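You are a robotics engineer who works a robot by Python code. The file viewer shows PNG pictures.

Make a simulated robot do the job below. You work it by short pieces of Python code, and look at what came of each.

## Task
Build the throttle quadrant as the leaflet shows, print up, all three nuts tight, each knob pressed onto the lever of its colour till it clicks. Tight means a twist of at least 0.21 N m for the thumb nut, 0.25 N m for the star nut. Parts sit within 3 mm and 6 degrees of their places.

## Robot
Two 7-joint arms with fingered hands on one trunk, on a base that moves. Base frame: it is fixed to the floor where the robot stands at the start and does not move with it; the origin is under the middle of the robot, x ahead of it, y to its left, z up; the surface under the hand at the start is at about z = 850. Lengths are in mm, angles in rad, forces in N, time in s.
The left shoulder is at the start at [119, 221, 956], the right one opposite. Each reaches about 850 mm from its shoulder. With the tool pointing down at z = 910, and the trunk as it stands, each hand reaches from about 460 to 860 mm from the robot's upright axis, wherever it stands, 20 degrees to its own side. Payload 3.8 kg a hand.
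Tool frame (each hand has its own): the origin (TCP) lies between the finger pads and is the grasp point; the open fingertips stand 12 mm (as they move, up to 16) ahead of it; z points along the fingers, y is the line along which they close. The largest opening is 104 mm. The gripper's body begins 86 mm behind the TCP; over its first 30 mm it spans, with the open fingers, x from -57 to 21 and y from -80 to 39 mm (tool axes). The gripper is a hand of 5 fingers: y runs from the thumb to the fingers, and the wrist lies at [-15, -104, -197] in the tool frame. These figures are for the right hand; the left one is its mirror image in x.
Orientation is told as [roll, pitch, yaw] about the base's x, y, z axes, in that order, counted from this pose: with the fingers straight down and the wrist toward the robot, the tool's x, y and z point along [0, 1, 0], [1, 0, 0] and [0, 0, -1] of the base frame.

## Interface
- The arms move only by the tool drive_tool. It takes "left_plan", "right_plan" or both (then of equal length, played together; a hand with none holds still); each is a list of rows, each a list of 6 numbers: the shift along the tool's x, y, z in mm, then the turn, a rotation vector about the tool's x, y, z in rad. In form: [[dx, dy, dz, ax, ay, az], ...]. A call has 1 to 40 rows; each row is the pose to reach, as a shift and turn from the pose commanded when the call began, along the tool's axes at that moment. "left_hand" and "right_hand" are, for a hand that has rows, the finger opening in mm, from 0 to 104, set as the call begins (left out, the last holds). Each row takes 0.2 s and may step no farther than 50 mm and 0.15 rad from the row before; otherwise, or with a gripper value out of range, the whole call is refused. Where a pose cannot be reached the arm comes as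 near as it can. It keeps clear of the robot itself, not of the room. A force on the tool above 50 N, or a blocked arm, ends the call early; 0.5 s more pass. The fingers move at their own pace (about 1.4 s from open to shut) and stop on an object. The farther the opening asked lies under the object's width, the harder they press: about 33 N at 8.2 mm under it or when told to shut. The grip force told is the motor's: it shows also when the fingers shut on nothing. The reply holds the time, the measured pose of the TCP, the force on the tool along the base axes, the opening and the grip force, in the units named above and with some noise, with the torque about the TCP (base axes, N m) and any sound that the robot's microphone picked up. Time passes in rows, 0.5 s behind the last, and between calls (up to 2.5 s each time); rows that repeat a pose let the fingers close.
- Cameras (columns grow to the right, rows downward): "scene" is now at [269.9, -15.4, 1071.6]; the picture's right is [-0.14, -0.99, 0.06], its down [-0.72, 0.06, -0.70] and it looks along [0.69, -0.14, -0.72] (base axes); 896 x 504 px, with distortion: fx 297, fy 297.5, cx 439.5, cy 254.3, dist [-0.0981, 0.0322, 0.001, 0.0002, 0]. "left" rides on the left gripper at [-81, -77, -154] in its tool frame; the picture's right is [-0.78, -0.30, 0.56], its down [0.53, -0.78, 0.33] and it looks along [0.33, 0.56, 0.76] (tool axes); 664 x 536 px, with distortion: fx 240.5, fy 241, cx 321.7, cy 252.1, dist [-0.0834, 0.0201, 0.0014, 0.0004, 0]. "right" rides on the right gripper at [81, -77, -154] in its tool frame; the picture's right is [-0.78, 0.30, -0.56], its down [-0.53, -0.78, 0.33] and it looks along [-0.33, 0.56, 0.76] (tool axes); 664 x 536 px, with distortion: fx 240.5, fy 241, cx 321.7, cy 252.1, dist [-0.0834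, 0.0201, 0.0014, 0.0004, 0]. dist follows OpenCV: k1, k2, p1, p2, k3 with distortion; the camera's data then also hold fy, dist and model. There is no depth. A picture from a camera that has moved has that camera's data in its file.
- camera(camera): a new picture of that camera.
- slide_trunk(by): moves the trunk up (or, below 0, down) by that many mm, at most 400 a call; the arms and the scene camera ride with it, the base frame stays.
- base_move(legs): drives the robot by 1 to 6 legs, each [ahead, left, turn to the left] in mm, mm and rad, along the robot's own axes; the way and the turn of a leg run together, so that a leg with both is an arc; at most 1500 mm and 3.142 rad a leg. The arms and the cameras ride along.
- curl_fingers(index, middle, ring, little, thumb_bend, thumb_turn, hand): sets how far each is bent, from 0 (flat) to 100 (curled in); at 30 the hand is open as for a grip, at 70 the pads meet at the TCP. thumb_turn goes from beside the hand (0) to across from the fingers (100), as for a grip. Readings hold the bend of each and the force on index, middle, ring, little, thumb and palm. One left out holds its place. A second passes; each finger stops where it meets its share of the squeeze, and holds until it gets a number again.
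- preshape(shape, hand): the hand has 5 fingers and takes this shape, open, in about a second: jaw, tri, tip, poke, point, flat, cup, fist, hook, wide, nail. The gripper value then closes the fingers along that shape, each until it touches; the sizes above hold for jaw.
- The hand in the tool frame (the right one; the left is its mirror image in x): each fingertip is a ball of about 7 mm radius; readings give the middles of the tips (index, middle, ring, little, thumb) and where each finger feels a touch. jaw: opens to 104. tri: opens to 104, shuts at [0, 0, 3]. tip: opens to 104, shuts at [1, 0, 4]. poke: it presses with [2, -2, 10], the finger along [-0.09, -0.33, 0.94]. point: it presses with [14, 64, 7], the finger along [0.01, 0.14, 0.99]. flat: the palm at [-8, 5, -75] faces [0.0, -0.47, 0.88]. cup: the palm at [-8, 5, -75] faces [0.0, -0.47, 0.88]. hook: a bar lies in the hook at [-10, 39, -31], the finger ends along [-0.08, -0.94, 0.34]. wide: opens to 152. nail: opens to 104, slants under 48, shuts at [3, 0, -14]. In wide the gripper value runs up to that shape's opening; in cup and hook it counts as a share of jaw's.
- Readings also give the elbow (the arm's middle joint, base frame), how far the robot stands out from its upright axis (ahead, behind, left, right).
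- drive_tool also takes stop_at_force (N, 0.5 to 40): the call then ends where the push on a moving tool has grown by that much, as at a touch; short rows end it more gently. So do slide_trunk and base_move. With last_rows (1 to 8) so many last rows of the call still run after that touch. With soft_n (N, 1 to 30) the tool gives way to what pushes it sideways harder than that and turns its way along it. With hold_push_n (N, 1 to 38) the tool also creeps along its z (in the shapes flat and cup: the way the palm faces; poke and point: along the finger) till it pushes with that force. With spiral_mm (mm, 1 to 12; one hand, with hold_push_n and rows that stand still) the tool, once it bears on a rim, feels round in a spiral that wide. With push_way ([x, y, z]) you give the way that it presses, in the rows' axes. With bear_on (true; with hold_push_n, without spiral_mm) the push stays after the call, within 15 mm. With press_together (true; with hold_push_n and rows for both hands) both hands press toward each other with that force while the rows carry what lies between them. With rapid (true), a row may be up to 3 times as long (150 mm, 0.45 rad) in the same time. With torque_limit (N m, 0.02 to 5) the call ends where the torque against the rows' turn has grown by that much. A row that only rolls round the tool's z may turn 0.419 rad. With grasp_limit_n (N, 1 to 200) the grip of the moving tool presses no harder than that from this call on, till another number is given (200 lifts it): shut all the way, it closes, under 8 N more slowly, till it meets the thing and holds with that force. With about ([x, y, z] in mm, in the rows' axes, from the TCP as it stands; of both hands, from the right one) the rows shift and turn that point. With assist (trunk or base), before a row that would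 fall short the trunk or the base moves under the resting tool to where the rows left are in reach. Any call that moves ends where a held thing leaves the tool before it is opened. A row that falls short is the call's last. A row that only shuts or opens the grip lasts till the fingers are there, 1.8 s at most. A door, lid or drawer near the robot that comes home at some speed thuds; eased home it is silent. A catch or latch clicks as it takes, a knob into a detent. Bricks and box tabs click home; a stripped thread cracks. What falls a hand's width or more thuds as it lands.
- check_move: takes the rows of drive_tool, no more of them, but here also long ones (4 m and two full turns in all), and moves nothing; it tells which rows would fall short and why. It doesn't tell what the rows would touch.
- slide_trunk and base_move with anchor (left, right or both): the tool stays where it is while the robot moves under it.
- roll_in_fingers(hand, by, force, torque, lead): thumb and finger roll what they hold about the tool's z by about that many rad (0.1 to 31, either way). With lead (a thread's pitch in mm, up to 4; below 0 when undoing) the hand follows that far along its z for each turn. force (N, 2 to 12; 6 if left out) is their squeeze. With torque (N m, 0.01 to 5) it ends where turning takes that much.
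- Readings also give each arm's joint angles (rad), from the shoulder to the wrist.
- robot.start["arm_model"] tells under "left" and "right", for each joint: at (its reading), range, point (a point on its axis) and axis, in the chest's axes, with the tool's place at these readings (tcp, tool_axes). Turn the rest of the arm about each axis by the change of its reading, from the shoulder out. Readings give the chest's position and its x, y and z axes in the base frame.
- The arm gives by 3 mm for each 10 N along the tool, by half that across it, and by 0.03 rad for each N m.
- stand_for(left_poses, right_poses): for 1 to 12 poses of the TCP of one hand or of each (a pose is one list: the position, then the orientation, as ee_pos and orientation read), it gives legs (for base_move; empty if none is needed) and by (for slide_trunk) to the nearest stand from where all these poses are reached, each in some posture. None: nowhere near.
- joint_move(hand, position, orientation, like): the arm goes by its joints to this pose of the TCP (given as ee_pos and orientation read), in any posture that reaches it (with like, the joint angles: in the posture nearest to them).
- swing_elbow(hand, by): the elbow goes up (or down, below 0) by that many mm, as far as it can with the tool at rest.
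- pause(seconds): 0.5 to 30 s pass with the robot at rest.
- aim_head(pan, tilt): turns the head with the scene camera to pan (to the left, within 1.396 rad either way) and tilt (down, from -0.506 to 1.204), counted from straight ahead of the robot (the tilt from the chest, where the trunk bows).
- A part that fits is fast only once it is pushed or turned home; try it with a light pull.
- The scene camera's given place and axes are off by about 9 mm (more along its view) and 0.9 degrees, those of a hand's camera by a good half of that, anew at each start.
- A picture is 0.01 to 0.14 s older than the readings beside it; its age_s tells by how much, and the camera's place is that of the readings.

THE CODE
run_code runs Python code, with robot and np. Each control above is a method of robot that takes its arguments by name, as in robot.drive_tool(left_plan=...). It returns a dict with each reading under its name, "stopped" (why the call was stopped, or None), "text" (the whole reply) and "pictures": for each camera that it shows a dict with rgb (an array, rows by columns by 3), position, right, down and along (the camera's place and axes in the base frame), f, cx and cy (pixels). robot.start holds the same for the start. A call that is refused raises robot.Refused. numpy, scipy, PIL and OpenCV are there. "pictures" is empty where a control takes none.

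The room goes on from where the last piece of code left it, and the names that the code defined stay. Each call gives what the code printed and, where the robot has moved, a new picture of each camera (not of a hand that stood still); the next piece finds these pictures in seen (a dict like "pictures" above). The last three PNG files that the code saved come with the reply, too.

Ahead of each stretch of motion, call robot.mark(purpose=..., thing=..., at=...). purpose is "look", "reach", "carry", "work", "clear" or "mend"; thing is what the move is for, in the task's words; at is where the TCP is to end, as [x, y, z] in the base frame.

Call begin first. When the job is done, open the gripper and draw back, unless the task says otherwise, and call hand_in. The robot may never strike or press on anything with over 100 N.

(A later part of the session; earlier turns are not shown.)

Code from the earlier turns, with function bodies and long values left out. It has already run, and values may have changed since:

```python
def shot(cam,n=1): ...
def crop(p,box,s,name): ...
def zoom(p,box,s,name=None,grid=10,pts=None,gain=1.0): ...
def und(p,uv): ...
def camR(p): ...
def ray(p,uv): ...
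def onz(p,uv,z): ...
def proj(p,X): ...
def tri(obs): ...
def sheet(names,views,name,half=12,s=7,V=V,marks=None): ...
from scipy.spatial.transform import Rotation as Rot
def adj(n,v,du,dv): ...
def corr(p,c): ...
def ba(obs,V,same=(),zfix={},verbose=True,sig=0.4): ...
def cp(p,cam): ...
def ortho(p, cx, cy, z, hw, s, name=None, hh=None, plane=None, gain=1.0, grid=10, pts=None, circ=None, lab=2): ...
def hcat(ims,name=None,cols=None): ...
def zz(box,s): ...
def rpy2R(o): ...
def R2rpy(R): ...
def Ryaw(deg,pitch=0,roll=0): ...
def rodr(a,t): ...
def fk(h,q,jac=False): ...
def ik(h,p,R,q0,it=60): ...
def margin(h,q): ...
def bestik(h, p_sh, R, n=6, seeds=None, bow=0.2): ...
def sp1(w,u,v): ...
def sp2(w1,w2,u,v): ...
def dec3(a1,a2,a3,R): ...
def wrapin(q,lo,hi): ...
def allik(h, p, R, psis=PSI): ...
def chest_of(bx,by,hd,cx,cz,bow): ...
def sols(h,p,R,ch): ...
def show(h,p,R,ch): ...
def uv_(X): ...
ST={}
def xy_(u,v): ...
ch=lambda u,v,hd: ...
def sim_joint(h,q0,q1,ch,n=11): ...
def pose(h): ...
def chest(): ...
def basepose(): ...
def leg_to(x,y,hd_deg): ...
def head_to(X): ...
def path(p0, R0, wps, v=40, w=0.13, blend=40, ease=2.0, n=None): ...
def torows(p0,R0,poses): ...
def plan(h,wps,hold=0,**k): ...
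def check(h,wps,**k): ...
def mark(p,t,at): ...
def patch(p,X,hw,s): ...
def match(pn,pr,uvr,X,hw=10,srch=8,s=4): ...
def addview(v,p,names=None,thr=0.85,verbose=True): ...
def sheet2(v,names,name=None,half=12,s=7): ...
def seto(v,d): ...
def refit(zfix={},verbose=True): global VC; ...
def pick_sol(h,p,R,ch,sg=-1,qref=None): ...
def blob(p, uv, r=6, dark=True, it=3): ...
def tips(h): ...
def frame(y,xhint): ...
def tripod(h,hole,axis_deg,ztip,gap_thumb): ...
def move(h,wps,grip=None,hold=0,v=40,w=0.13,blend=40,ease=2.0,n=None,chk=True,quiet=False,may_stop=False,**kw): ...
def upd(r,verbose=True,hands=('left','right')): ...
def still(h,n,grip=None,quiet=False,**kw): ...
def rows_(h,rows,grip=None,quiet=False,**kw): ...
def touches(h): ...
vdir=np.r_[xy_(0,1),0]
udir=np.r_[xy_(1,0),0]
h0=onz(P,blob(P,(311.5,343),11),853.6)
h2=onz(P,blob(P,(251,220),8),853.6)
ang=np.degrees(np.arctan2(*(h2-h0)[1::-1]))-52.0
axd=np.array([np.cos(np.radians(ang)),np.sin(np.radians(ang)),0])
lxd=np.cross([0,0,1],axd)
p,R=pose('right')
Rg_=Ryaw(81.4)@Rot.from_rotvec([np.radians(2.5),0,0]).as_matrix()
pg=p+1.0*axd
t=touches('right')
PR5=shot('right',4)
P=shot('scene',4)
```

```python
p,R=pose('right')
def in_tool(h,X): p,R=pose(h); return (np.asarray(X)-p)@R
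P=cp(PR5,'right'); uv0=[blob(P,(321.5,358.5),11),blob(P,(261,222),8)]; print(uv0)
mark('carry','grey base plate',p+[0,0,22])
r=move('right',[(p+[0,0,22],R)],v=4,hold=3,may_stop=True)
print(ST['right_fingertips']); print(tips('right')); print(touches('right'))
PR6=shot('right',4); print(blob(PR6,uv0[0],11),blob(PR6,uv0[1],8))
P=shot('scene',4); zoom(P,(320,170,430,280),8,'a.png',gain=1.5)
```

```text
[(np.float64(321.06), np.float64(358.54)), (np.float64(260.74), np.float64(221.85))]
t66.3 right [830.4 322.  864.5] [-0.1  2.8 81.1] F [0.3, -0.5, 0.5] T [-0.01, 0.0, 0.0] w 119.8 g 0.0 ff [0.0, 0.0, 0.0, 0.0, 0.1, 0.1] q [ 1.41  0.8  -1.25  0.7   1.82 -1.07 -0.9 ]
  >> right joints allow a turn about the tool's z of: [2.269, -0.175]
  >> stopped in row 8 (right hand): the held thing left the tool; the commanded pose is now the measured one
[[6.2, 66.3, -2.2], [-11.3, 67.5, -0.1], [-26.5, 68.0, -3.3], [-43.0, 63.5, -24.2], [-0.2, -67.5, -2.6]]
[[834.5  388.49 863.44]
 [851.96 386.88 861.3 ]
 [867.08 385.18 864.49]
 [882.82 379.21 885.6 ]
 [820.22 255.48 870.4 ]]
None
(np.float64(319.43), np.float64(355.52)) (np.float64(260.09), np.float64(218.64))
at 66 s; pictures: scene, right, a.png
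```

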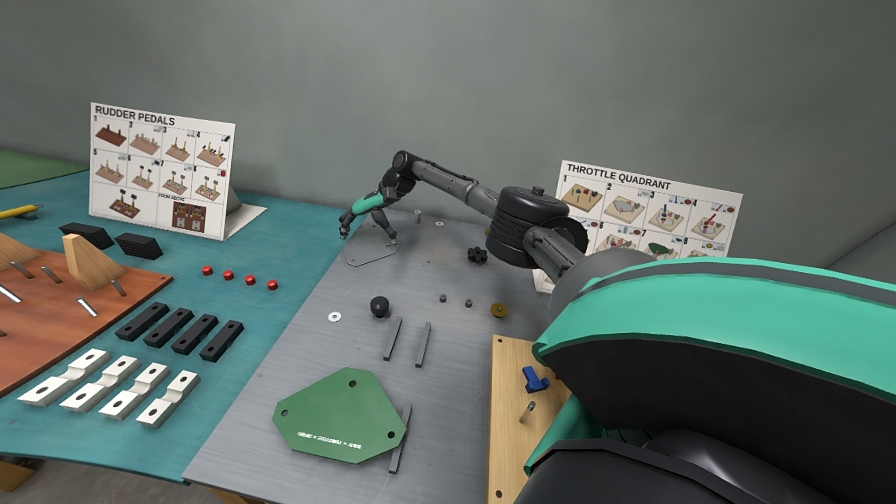

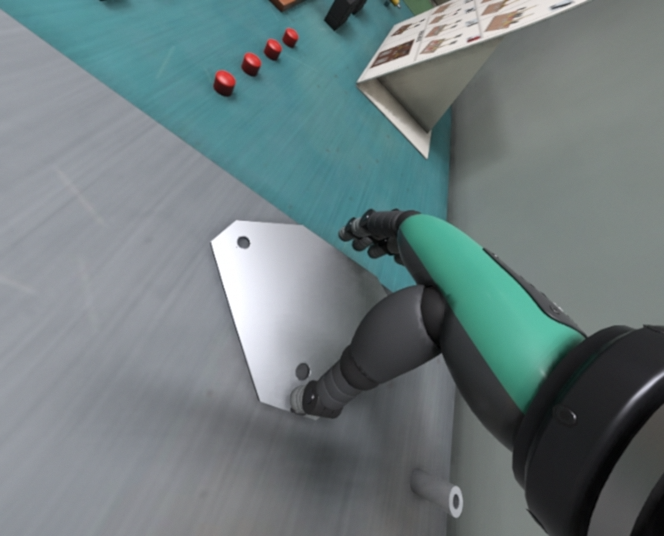

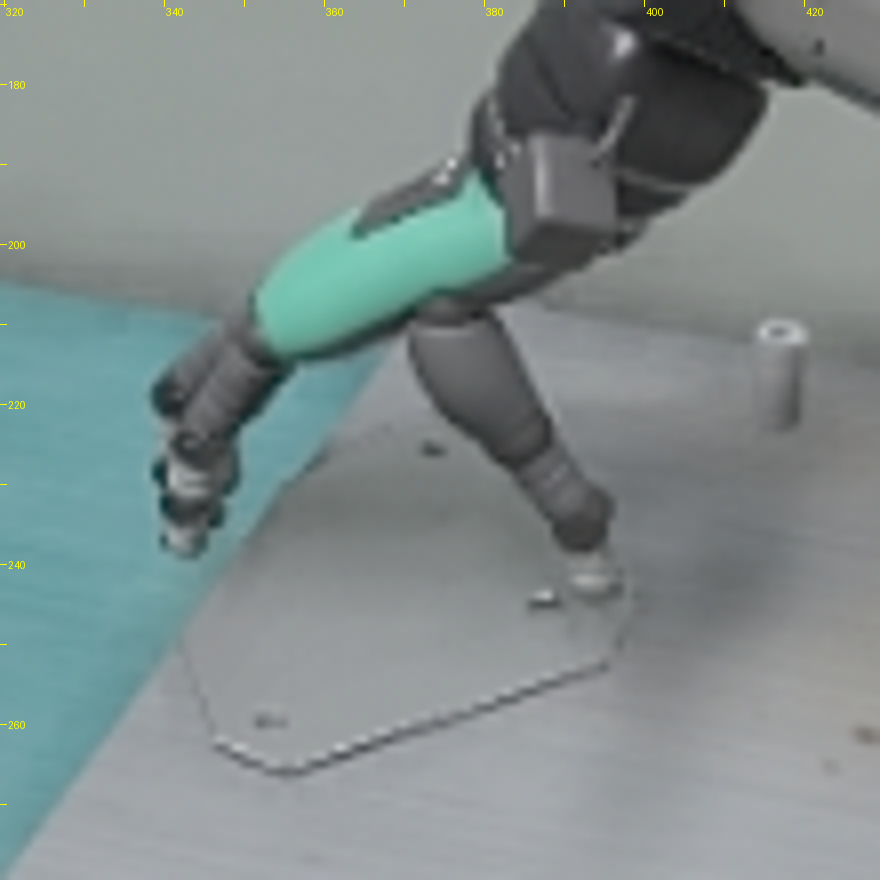

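```python
PLc=cp(shot('left',3),'left')
b,hd=basepose(); Rb=np.array([[np.cos(hd),np.sin(hd)],[-np.sin(hd),np.cos(hd)]])
out=[(640,400),(590,391),(540,405),(505,425),(494,455),(505,495),(525,525)]
for z in (200,300,400): print(z,((onz(PLc,out,z)[:,:2]-b)@Rb.T).round(0).tolist())
print('wheel',((onz(PLc,[(490,425),(480,447)],80)[:,:2]-b)@Rb.T).round(0).tolist())
print('leg',((xy_(262,434)-b)@Rb.T).round(0))
zoom(PLc,(440,330,664,536),4,'a.png',gain=1.4)
P=cp(shot('right',4),'right'); h0=onz(P,blob(P,(302.7,371),11),853.8); h2=onz(P,blob(P,(243,242),8),853.8); ang=np.degrees(np.arctan2(*(h2-h0)[1::-1]))-52.0; print(h0,h2,uv_(h0),ang)
Rp=Ryaw(80.5)@Rot.from_rotvec([np.radians(8),0,0]).as_matrix()
for st in [(49.5,166.5,45),(95,180,45),(100,170,50),(90,190,48)]:
    print(st,show('right',np.r_[xy_(768,513),843],Rp,ch(*st)))
```

```text
200 [[185.0, -158.0], [227.0, -81.0], [230.0, 53.0], [209.0, 174.0], [145.0, 250.0], [53.0, 278.0], [-9.0, 269.0]]
300 [[208.0, -134.0], [246.0, -64.0], [248.0, 57.0], [229.0, 166.0], [172.0, 235.0], [88.0, 261.0], [32.0, 253.0]]
400 [[230.0, -109.0], [264.0, -47.0], [267.0, 61.0], [249.0, 159.0], [198.0, 221.0], [123.0, 244.0], [73.0, 237.0]]
wheel [[197.0, 228.0], [145.0, 297.0]]
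leg [341. -18.]
[826.82 273.79 853.8 ] [757.57 345.77 853.8 ] [769.94 407.17] 81.89292336509237
(49.5, 166.5, 45) 
(95, 180, 45) j6+ psi -180.. 174 best 144 m0.65 q[ 1.2  0.5 -0.5  0.7 -2.1  1.3  2.4] ez1052 | j6- psi -180.. 174 best  78 m0.65 q[ 1.6  0.7 -1.8  0.7  2.1 -0.9 -0.8] ez1128
(100, 170, 50) j6+ psi -180.. 174 best 150 m0.60 q[ 1.   0.6 -0.3  0.8 -2.2  1.3  2.4] ez1027 | j6- psi -180.. 174 best  84 m0.81 q[ 1.5  0.9 -1.7  0.8  2.  -0.9 -0.7] ez1125
(90, 190, 48) j6+ psi -180.. 174 best 150 m0.64 q[ 1.   0.6 -0.3  0.8 -2.2  1.3  2.4] ez1031 | j6- psi -180.. 174 best  84 m0.78 q[ 1.5  0.8 -1.7  0.8  2.  -0.9 -0.7] ez1124
at 66 s; pictures: a.png
```

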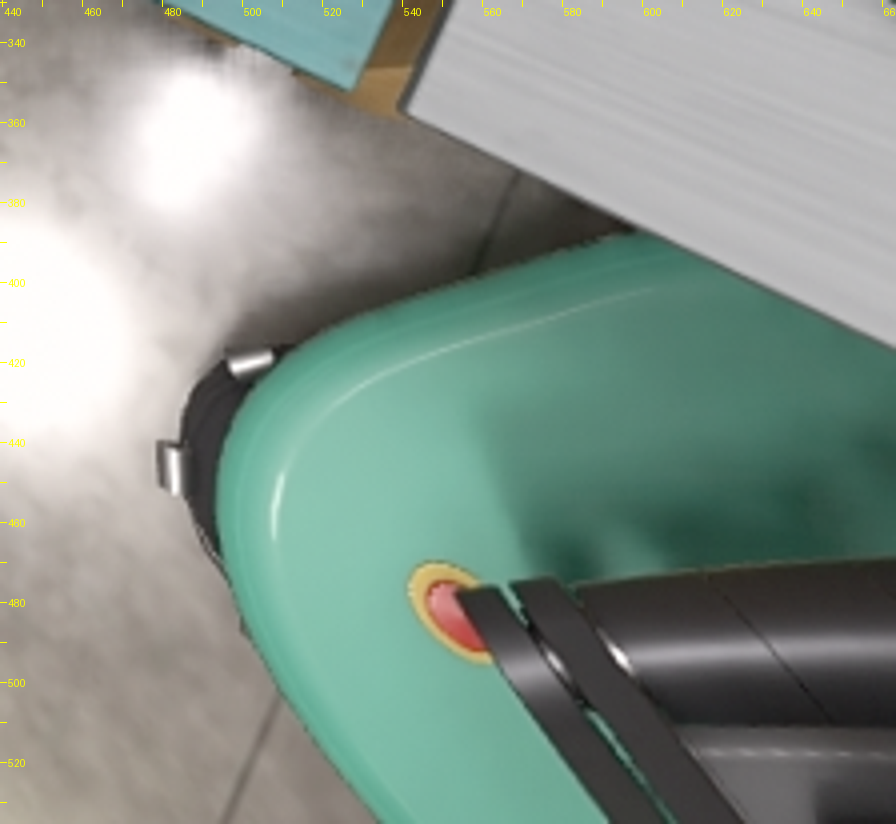

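```python
axd=np.array([np.cos(np.radians(ang)),np.sin(np.radians(ang)),0]); lxd=np.cross([0,0,1],axd)
Rg_=Ryaw(ang)@Rot.from_rotvec([np.radians(7.5),0,0]).as_matrix()
thw=h0+axd*(-25.9-9.5)+lxd*3; thw[2]=855.8
pg=thw-Rg_@np.array([0,-78.8,-9.6]); print(pg)
mark('mend','grey base plate',pg)
r=move('right',[(pg+[0,0,16],Rg_)],grip=142,v=5,w=0.03,hold=1,quiet=True)
print(tips('right'))
p,R=pose('right'); d=thw-tips('right')[4]
r=move('right',[(p+[d[0],d[1],d[2]+5],R),(p+[d[0],d[1],d[2]-4],R)],v=2.5,ease=0.01,blend=1,stop_at_force=2.5)
print(tips('right'),touches('right'))
```

```text
[829.7  315.27 836.  ]
[[834.45 394.46 851.73]
 [851.63 390.94 850.89]
 [867.88 390.88 854.36]
 [884.48 385.78 875.82]
 [817.97 240.18 873.07]]
t70.0 right [829.6 316.  835.6] [-0.1  7.4 81.8] F [-0.3, -0.4, 0.8] T [-0.08, -0.02, 0.02] w 142.0 g 0.1 ff [0.0, 0.2, 0.0, 0.0, 1.5, 0.0] q [ 1.4   0.72 -1.27  0.55  1.78 -1.1  -0.95]
  >> right_touch: [-, -, -, -, [-0.5, -78.9, -5.1]]
  >> right joints allow a turn about the tool's z of: [2.094, 0.0]
  >> stopped in row 9 (right hand): the force on the tool changed by as much as was asked; the commanded pose now lies on the row's line, as far along as the tool got
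[[835.06 394.95 835.26]
 [852.23 391.44 834.4 ]
 [868.49 391.37 837.85]
 [885.11 386.3  859.29]
 [817.15 239.19 856.86]] [None, None, None, None, array([819. , 239.2, 850.9])]
at 70 s; pictures: scene, right
```

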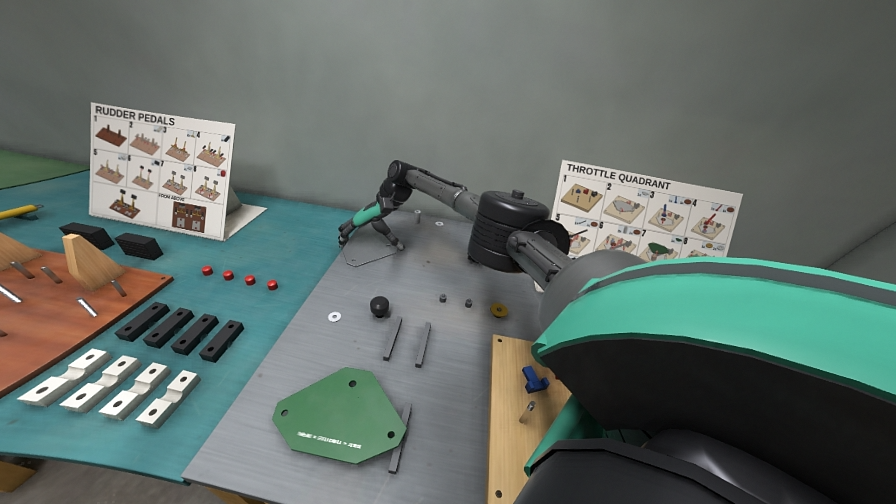

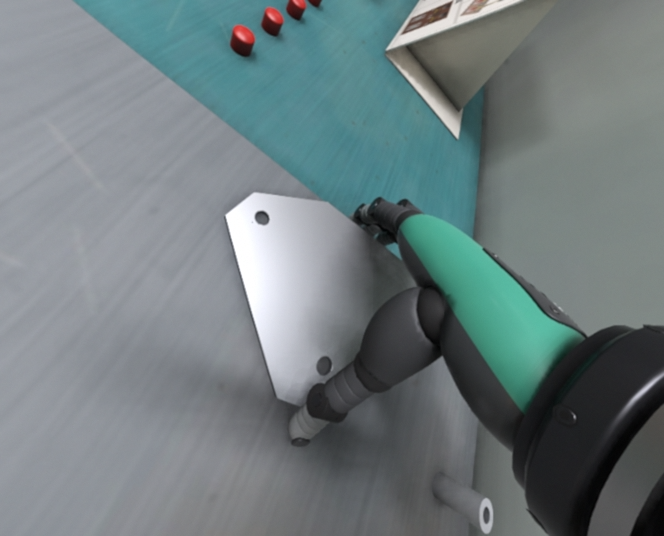

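```python
p,R=pose('right')
d=R.T@(8*axd)
r=rows_('right',[np.r_[d*s,0,0,0] for s in (.3,.6,.85,1,1,1,1,1,1,1)],grip=119,hold_push_n=4,grasp_limit_n=10)
print(ST['right_fingertips']); print(tips('right')); print(touches('right'))
PR5=shot('right',4); ortho(cp(PR5,'right'),835,320,853.6,100,4,'b.png',hh=100,pts=list(tips('right'))+[xy_(u,511) for u in range(680,900,10)])
P=shot('scene',4); zoom(P,(320,180,430,280),8,'a.png',gain=1.5)
```

```text
t72.2 right [829.9 321.9 840.1] [-0.2  8.  81.8] F [-0.6, -3.6, 5.6] T [-0.4, 0.03, 0.04] w 130.2 g 5.2 ff [3.4, 0.0, 1.7, 1.2, 11.6, 0.0] q [ 1.42  0.67 -1.27  0.49  1.77 -1.12 -0.96]
  >> left_mean force: [0.15, 0.12, -0.08]
  >> right_mean force: [0.05, -2.7, 6.06]
  >> right_touch: [[7.5, 61.9, -22.5], -, [-27.7, 61.8, -21.7], [-43.6, 60.9, -21.7], [1.6, -68.0, -3.1]]
  >> right joints allow a turn about the tool's z of: [2.094, 0.0]
[[6.2, 71.0, -6.1], [-11.0, 69.9, -3.2], [-26.8, 67.6, -5.4], [-44.3, 64.7, -24.8], [0.7, -72.1, -5.3]]
[[833.87 393.22 836.29]
 [850.69 389.3  833.62]
 [866.05 385.11 836.16]
 [883.29 382.45 855.83]
 [819.13 252.05 855.34]]
[array([831.6, 386.7, 853.8]), None, array([866.4, 381.5, 853.1]), array([882. , 378.4, 853.3]), array([818.8, 255.9, 852.6])]
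at 72 s; pictures: scene, right, b.png, a.png
```

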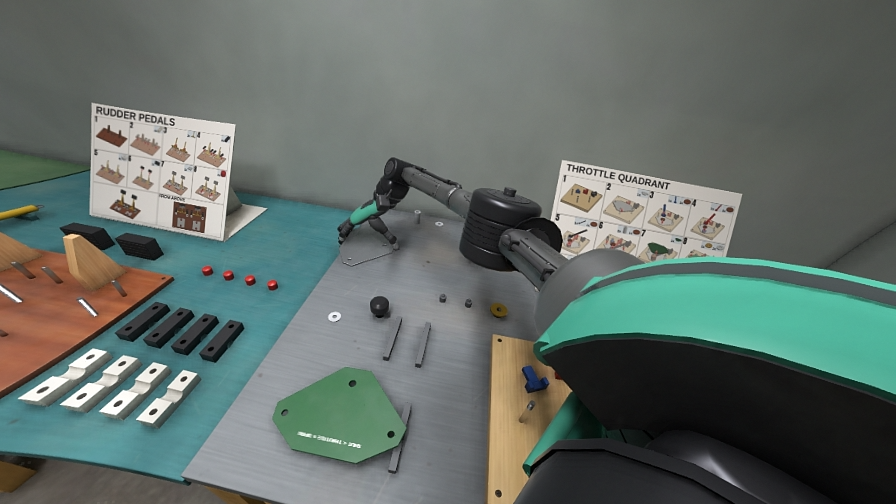

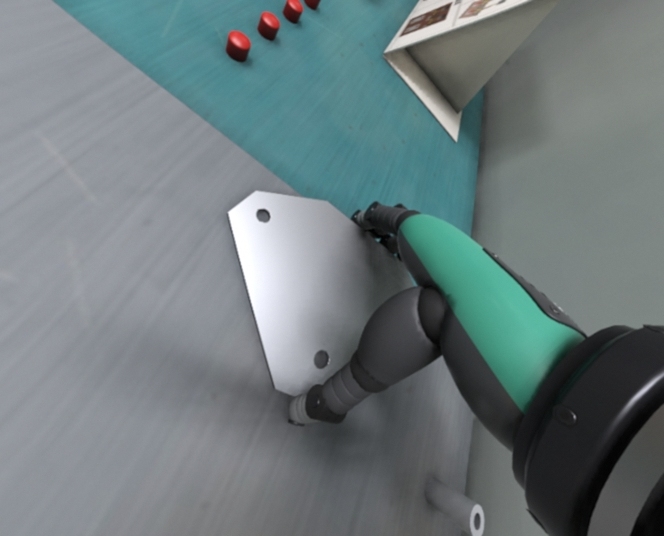

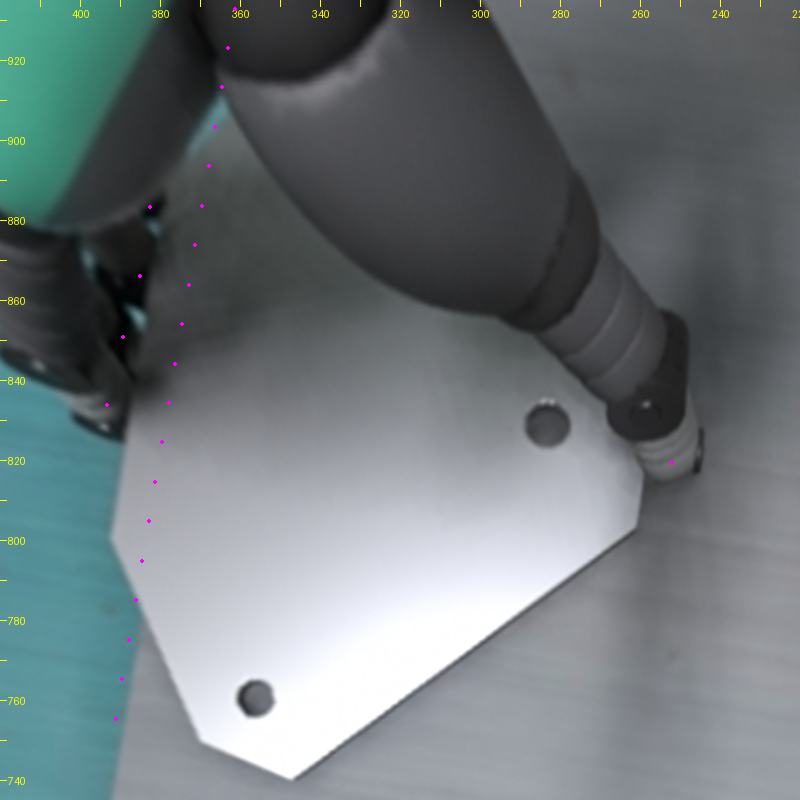

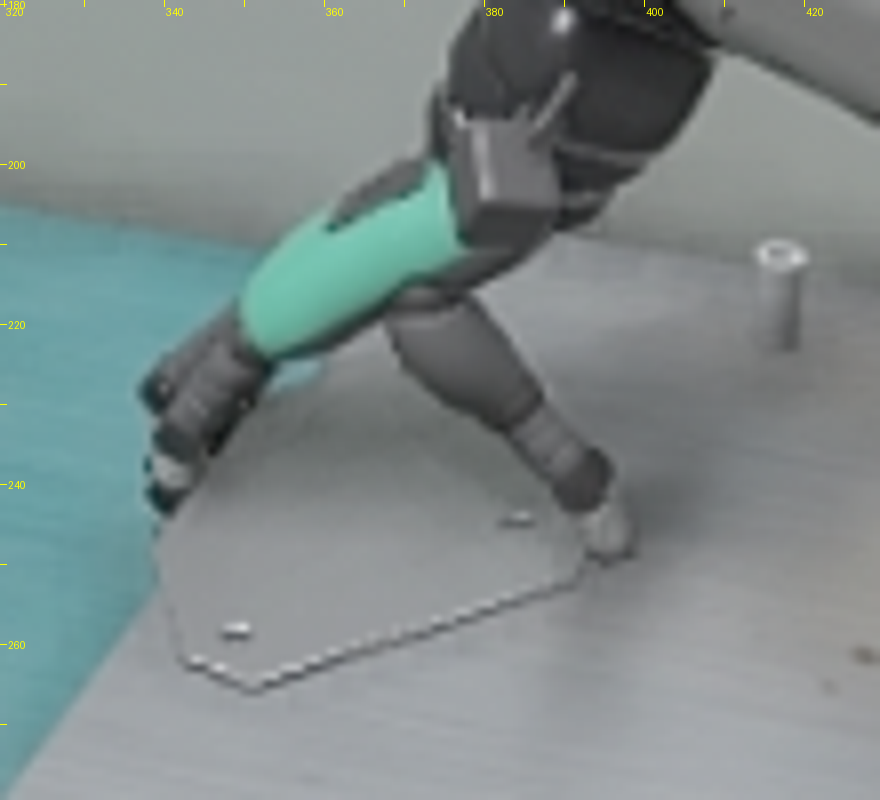

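```python
p,R=pose('right')
tgt=p+56*vdir-75*udir
mark('mend','grey base plate',tgt)
Rn=rodr(np.array([0,0,1.]),np.radians(-1.3))@R
r=move('right',[(p+22*vdir-50*udir,Rn),(tgt,Rn)],v=7,hold_push_n=3,may_stop=True)
print(ST['right_fingertips']); print(tips('right')); print(touches('right'))
PR5=shot('right',4); ortho(cp(PR5,'right'),770,390,853.6,100,4,'b.png',hh=100,pts=list(tips('right'))+[xy_(u,511) for u in range(580,900,10)])
P=shot('scene',4); zoom(P,(270,190,400,310),7,'a.png',gain=1.5)
P=cp(PR5,'right'); h0=onz(P,blob(P,(321.5,359),11),853.8); h2=onz(P,blob(P,(263,215),8),853.8); ang=np.degrees(np.arctan2(*(h2-h0)[1::-1]))-52.0; print(h0,h2,uv_(h0),ang)
```

```text
t75.8 right [765.6 389.5 841.2] [ 0.1  8.  80.9] F [0.3, -2.4, 6.2] T [-0.39, 0.04, 0.05] w 130.5 g 5.4 ff [2.9, 0.1, 1.6, 0.6, 9.1, 0.1] q [ 1.39  0.73 -1.31  0.88  1.63 -1.03 -0.58]
  >> right_touch: [[6.1, 60.0, -21.0], -, [-28.0, 61.8, -22.1], [-43.7, 61.3, -21.3], [-1.6, -67.2, -2.9]]
  >> right joints allow a turn about the tool's z of: [2.094, -0.349]
[[6.2, 69.7, -5.6], [-11.0, 69.9, -3.2], [-27.5, 68.2, -4.2], [-44.3, 64.7, -24.8], [-1.0, -71.1, -6.2]]
[[770.52 459.4  837.03]
 [787.48 456.54 834.6 ]
 [803.53 452.41 835.81]
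 [820.04 449.16 856.69]
 [755.6  320.68 857.26]]
[array([769.5, 452. , 853.6]), None, array([803.4, 448.5, 854.4]), array([818.8, 445.5, 853.7]), array([756.7, 323.9, 853.4])]
[764.11 350.43 853.8 ] [696.68 423.34 853.8 ] [695.38 472.35] 80.76785572642402
at 76 s; pictures: scene, right, b.png, a.png
```

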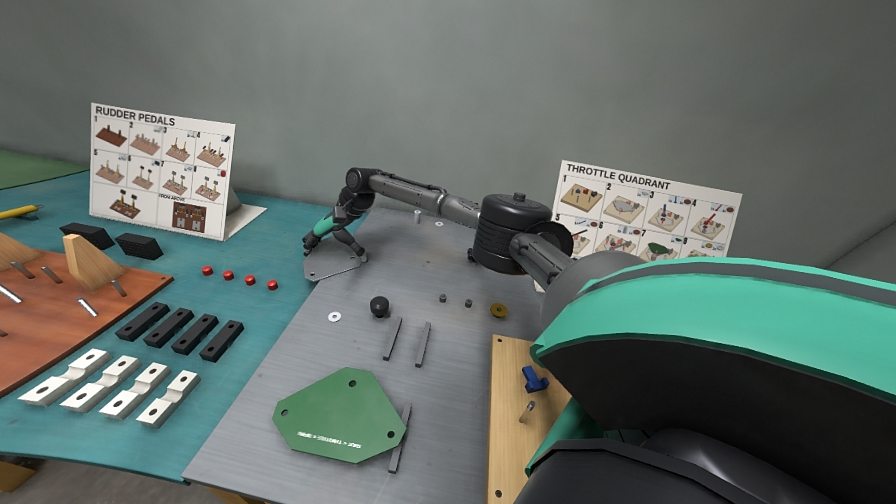

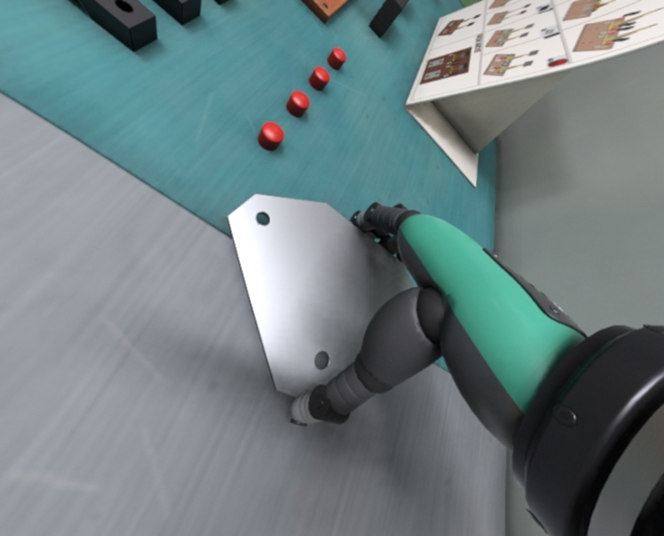

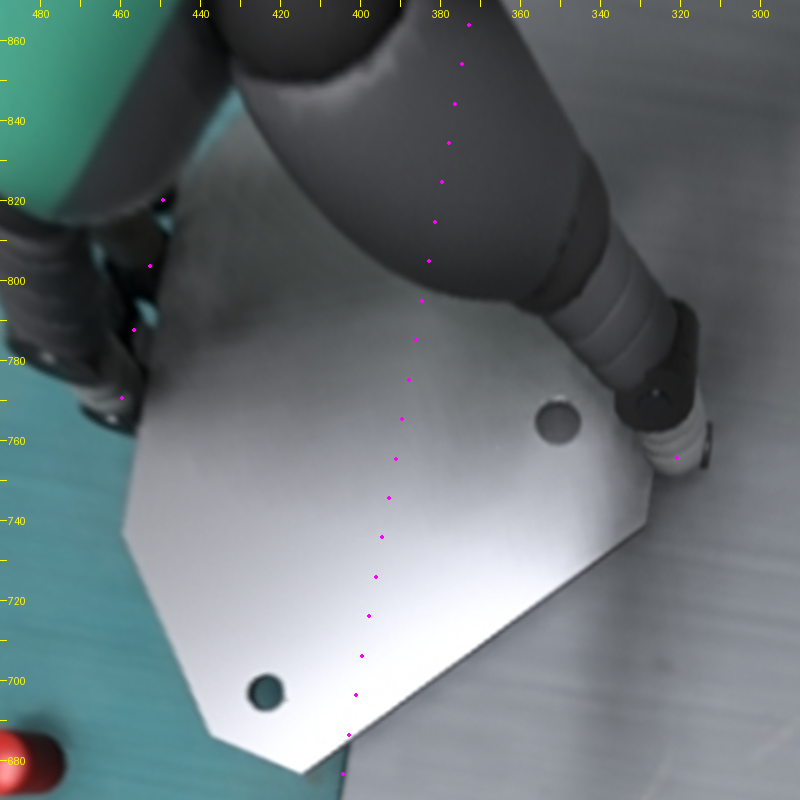

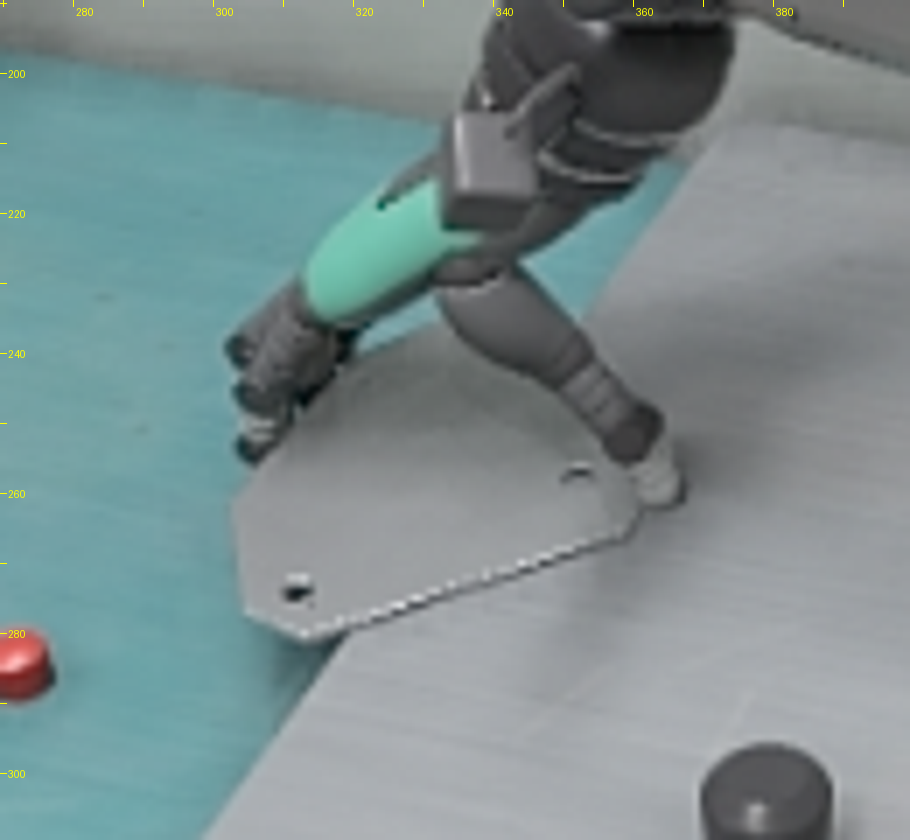

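```python
p,R=pose('right')
mark('mend','grey base plate',p)
d=R.T@np.array([0,0,2.0])
r=rows_('right',[np.r_[d*s,0,0,0] for s in (.5,1,1,1)],grip=137)
print(ST['right_fingertips']); print(tips('right')); print(touches('right'))
PR5=shot('right',4)
P=shot('scene',4); zoom(P,(280,210,390,300),9,'a.png',gain=1.5)
zoom(PR5,(210,170,430,450),4,'b.png',gain=1.2)
```

```text
t77.0 right [765.9 389.8 840.9] [ 0.2  7.6 80.5] F [-0.8, 0.2, 0.5] T [-0.01, 0.02, -0.04] w 134.4 g 0.1 ff [0.6, 0.0, 0.0, 0.0, 1.0, 0.0] q [ 1.38  0.74 -1.3   0.9   1.63 -1.02 -0.57]
  >> left_mean force: [-0.11, 0.14, 0.2]
  >> right_mean force: [-0.07, -0.07, 1.34]
  >> right_touch: [[7.3, 62.6, -20.3], -, -, -, [-1.1, -67.3, -4.3]]
  >> right joints allow a turn about the tool's z of: [2.094, -0.349]
[[5.9, 70.9, -5.9], [-11.2, 72.5, -6.2], [-26.9, 70.4, -6.5], [-43.9, 67.3, -26.1], [-0.9, -73.0, -6.4]]
[[771.83 460.86 837.43]
 [788.96 459.63 837.47]
 [804.11 455.02 838.  ]
 [820.85 451.71 857.78]
 [755.   319.11 856.85]]
[array([769.4, 454.8, 852.8]), None, None, None, array([756.1, 324.4, 854. ])]
at 77 s; pictures: scene, right, a.png, b.png
```

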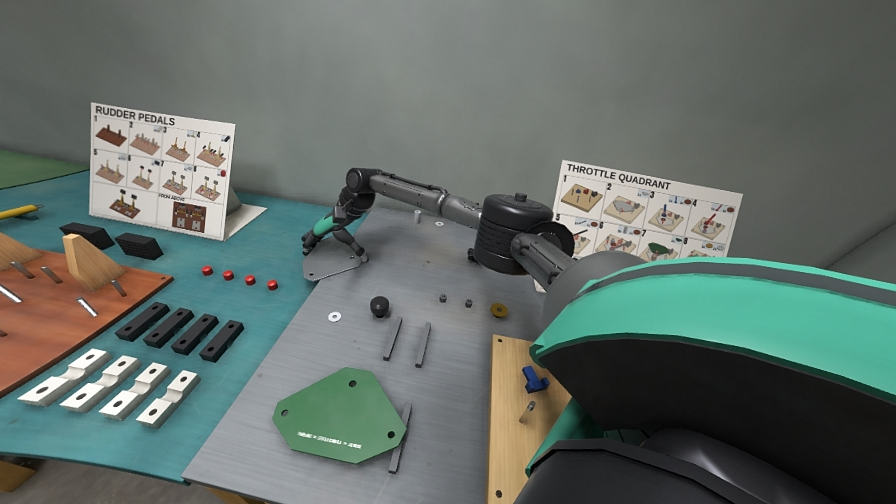

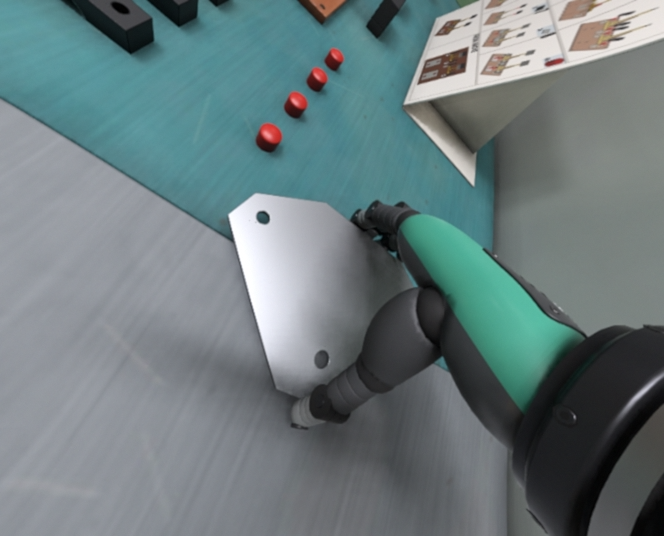

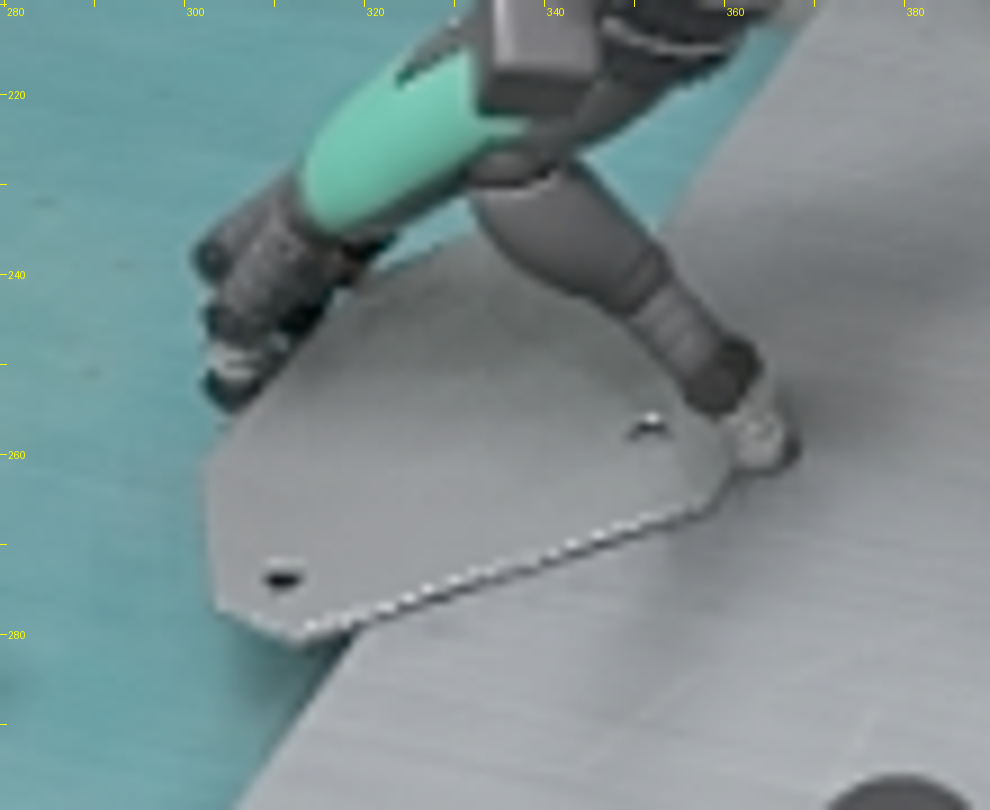

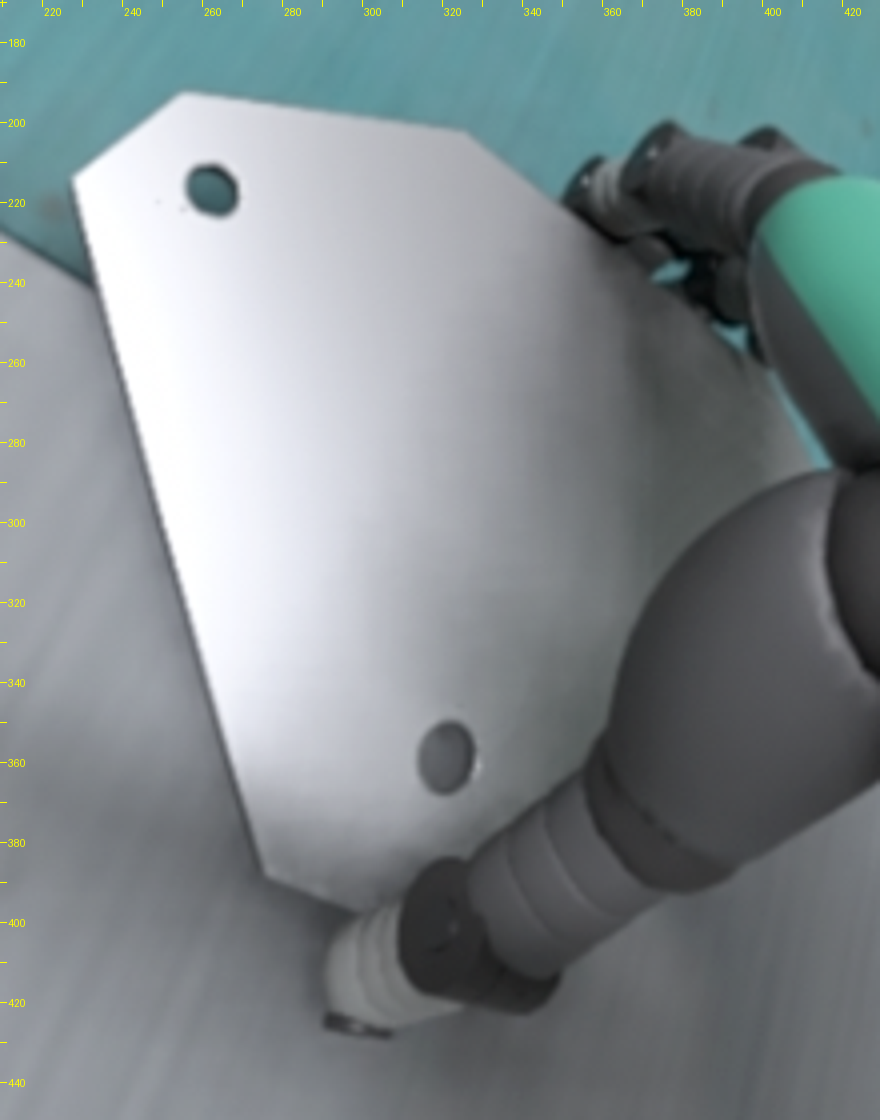

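```python
r=still('right',4,grip=141)
print(ST['right_fingertips']); print(tips('right')); print(touches('right'))
PR5=shot('right',4)
P=shot('scene',4); zoom(P,(280,210,390,300),9,'a.png',gain=1.5)
zoom(PR5,(210,170,430,450),4,'b.png',gain=1.2)
```

```text
t77.9 right [765.9 389.8 840.9] [ 0.2  7.6 80.5] F [-0.6, -0.3, 0.3] T [-0.02, 0.02, -0.05] w 142.4 g 0.0 ff [0.1, 0.1, 0.1, 0.0, 0.4, 0.0] q [ 1.38  0.74 -1.3   0.9   1.63 -1.02 -0.57]
  >> left_mean force: [0.24, 0.08, -0.05]
  >> right_mean force: [-0.28, -0.25, 0.32]
  >> right_touch: [-, -, -, -, [-1.3, -66.8, -10.3]]
  >> right joints allow a turn about the tool's z of: [2.094, -0.349]
[[6.5, 73.2, -6.4], [-11.9, 75.3, -7.1], [-26.5, 72.6, -8.1], [-43.4, 68.3, -26.9], [-1.2, -77.2, -9.6]]
[[771.62 463.27 837.63]
 [790.13 462.37 837.99]
 [804.11 457.45 839.3 ]
 [820.54 452.88 858.45]
 [754.69 315.36 860.57]]
[None, None, None, None, array([756.5, 325.6, 859.9])]
at 78 s; pictures: scene, right, a.png, b.png
```

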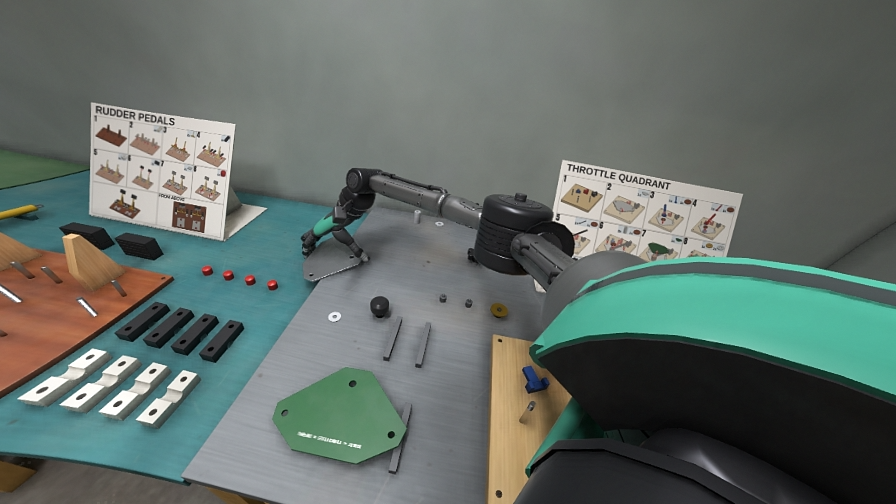

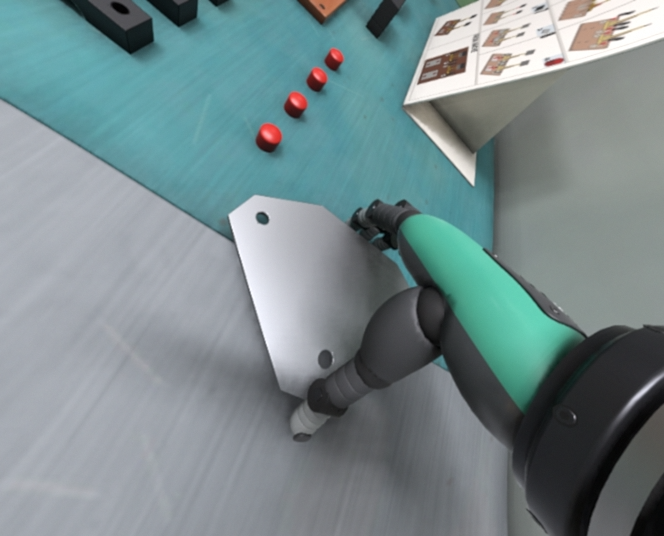

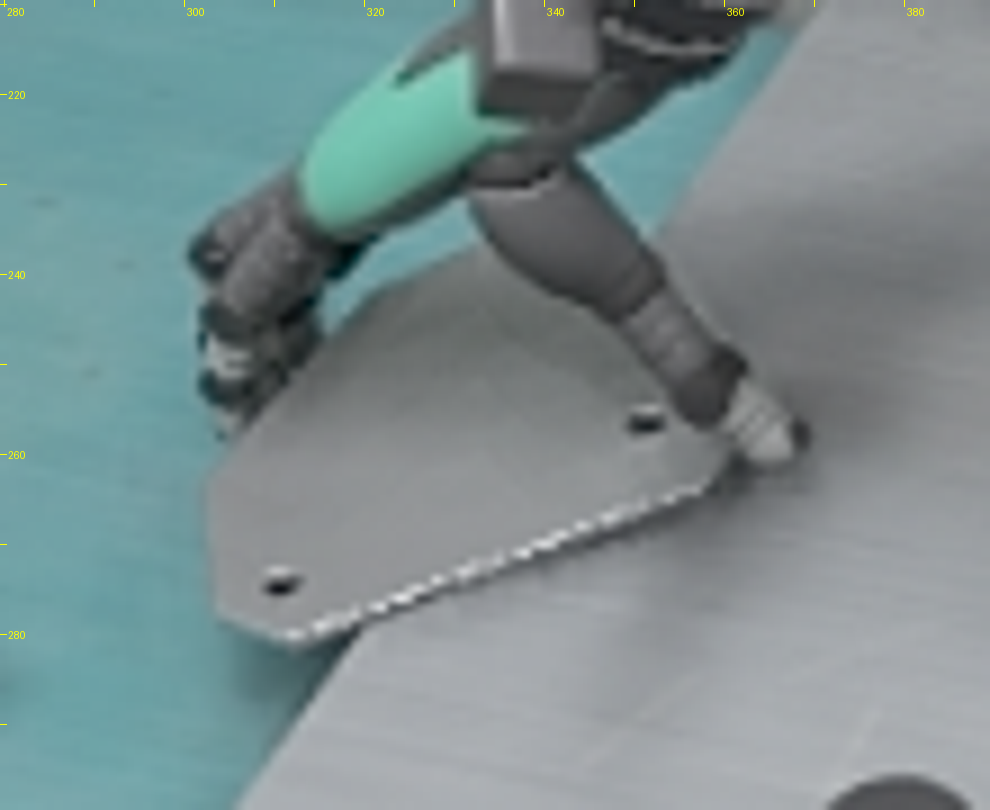

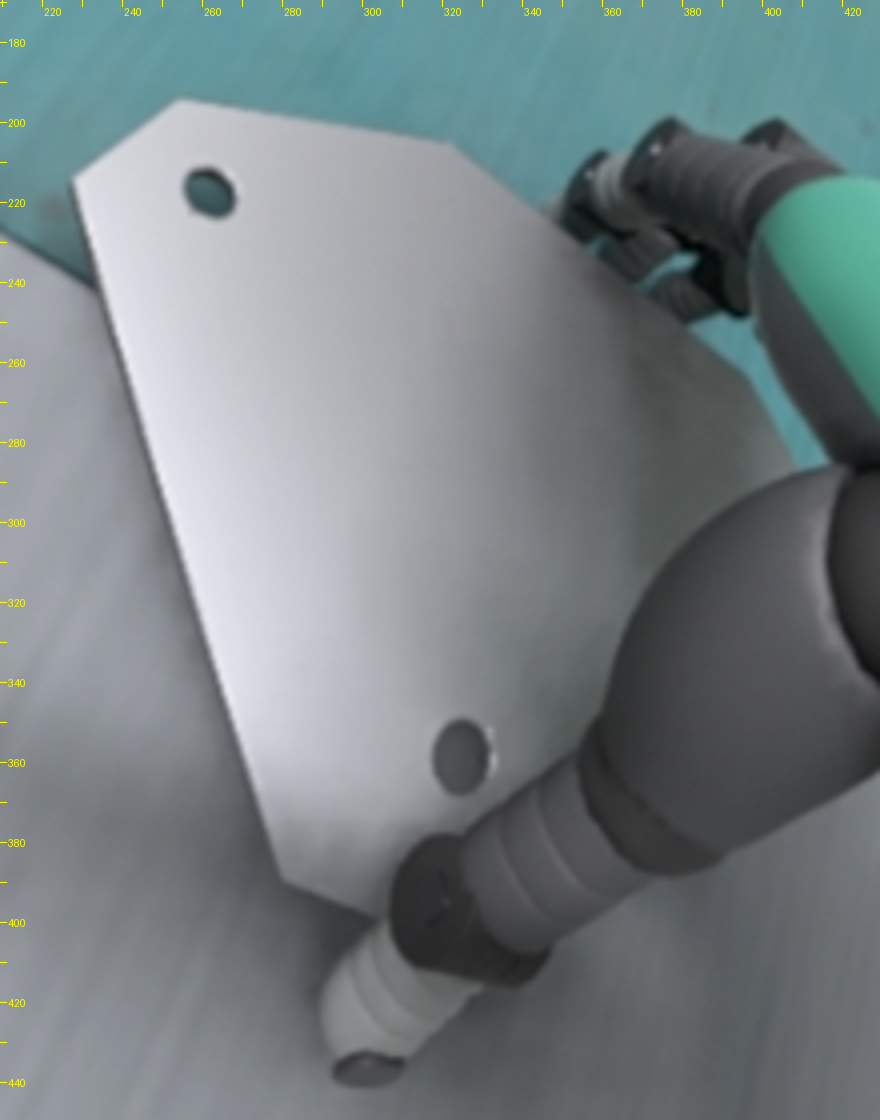

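```python
r=still('right',7,grip=116,grasp_limit_n=16)
print(ST['right_fingertips']); print(tips('right')); print(touches('right'))
PR5=shot('right',4)
P=shot('scene',4); zoom(P,(280,210,390,300),9,'a.png',gain=1.5)
zoom(PR5,(210,170,430,450),4,'b.png',gain=1.2)
```

```text
t80.0 right [766.6 389.7 843.3] [ 0.3  7.4 80.5] F [-0.3, -1.5, 2.9] T [0.0, 0.04, -0.04] w 126.3 g 12.5 ff [8.5, 0.0, 2.6, 0.0, 11.2, 0.0] q [ 1.38  0.74 -1.3   0.9   1.63 -1.02 -0.57]
  >> left_mean force: [-0.06, 0.08, -0.04]
  >> right_mean force: [-0.19, -0.88, 1.84]
  >> right_touch: [[7.0, 64.1, -17.2], -, [-26.3, 63.3, -12.8], -, [0.5, -64.7, -4.5]]
  >> right joints allow a turn about the tool's z of: [2.094, -0.349]
[[6.1, 71.4, -4.8], [-11.1, 68.1, -3.7], [-26.5, 69.6, -6.3], [-43.1, 64.5, -24.4], [-0.8, -71.1, -5.5]]
[[772.4  461.15 838.83]
 [788.79 454.93 838.09]
 [804.29 454.18 840.39]
 [820.3  448.74 858.92]
 [755.9  320.73 857.97]]
[array([770.6, 455.7, 852.1]), None, array([803.2, 448.9, 847.7]), None, array([755.6, 327.1, 856.2])]
at 80 s; pictures: scene, right, a.png, b.png
```

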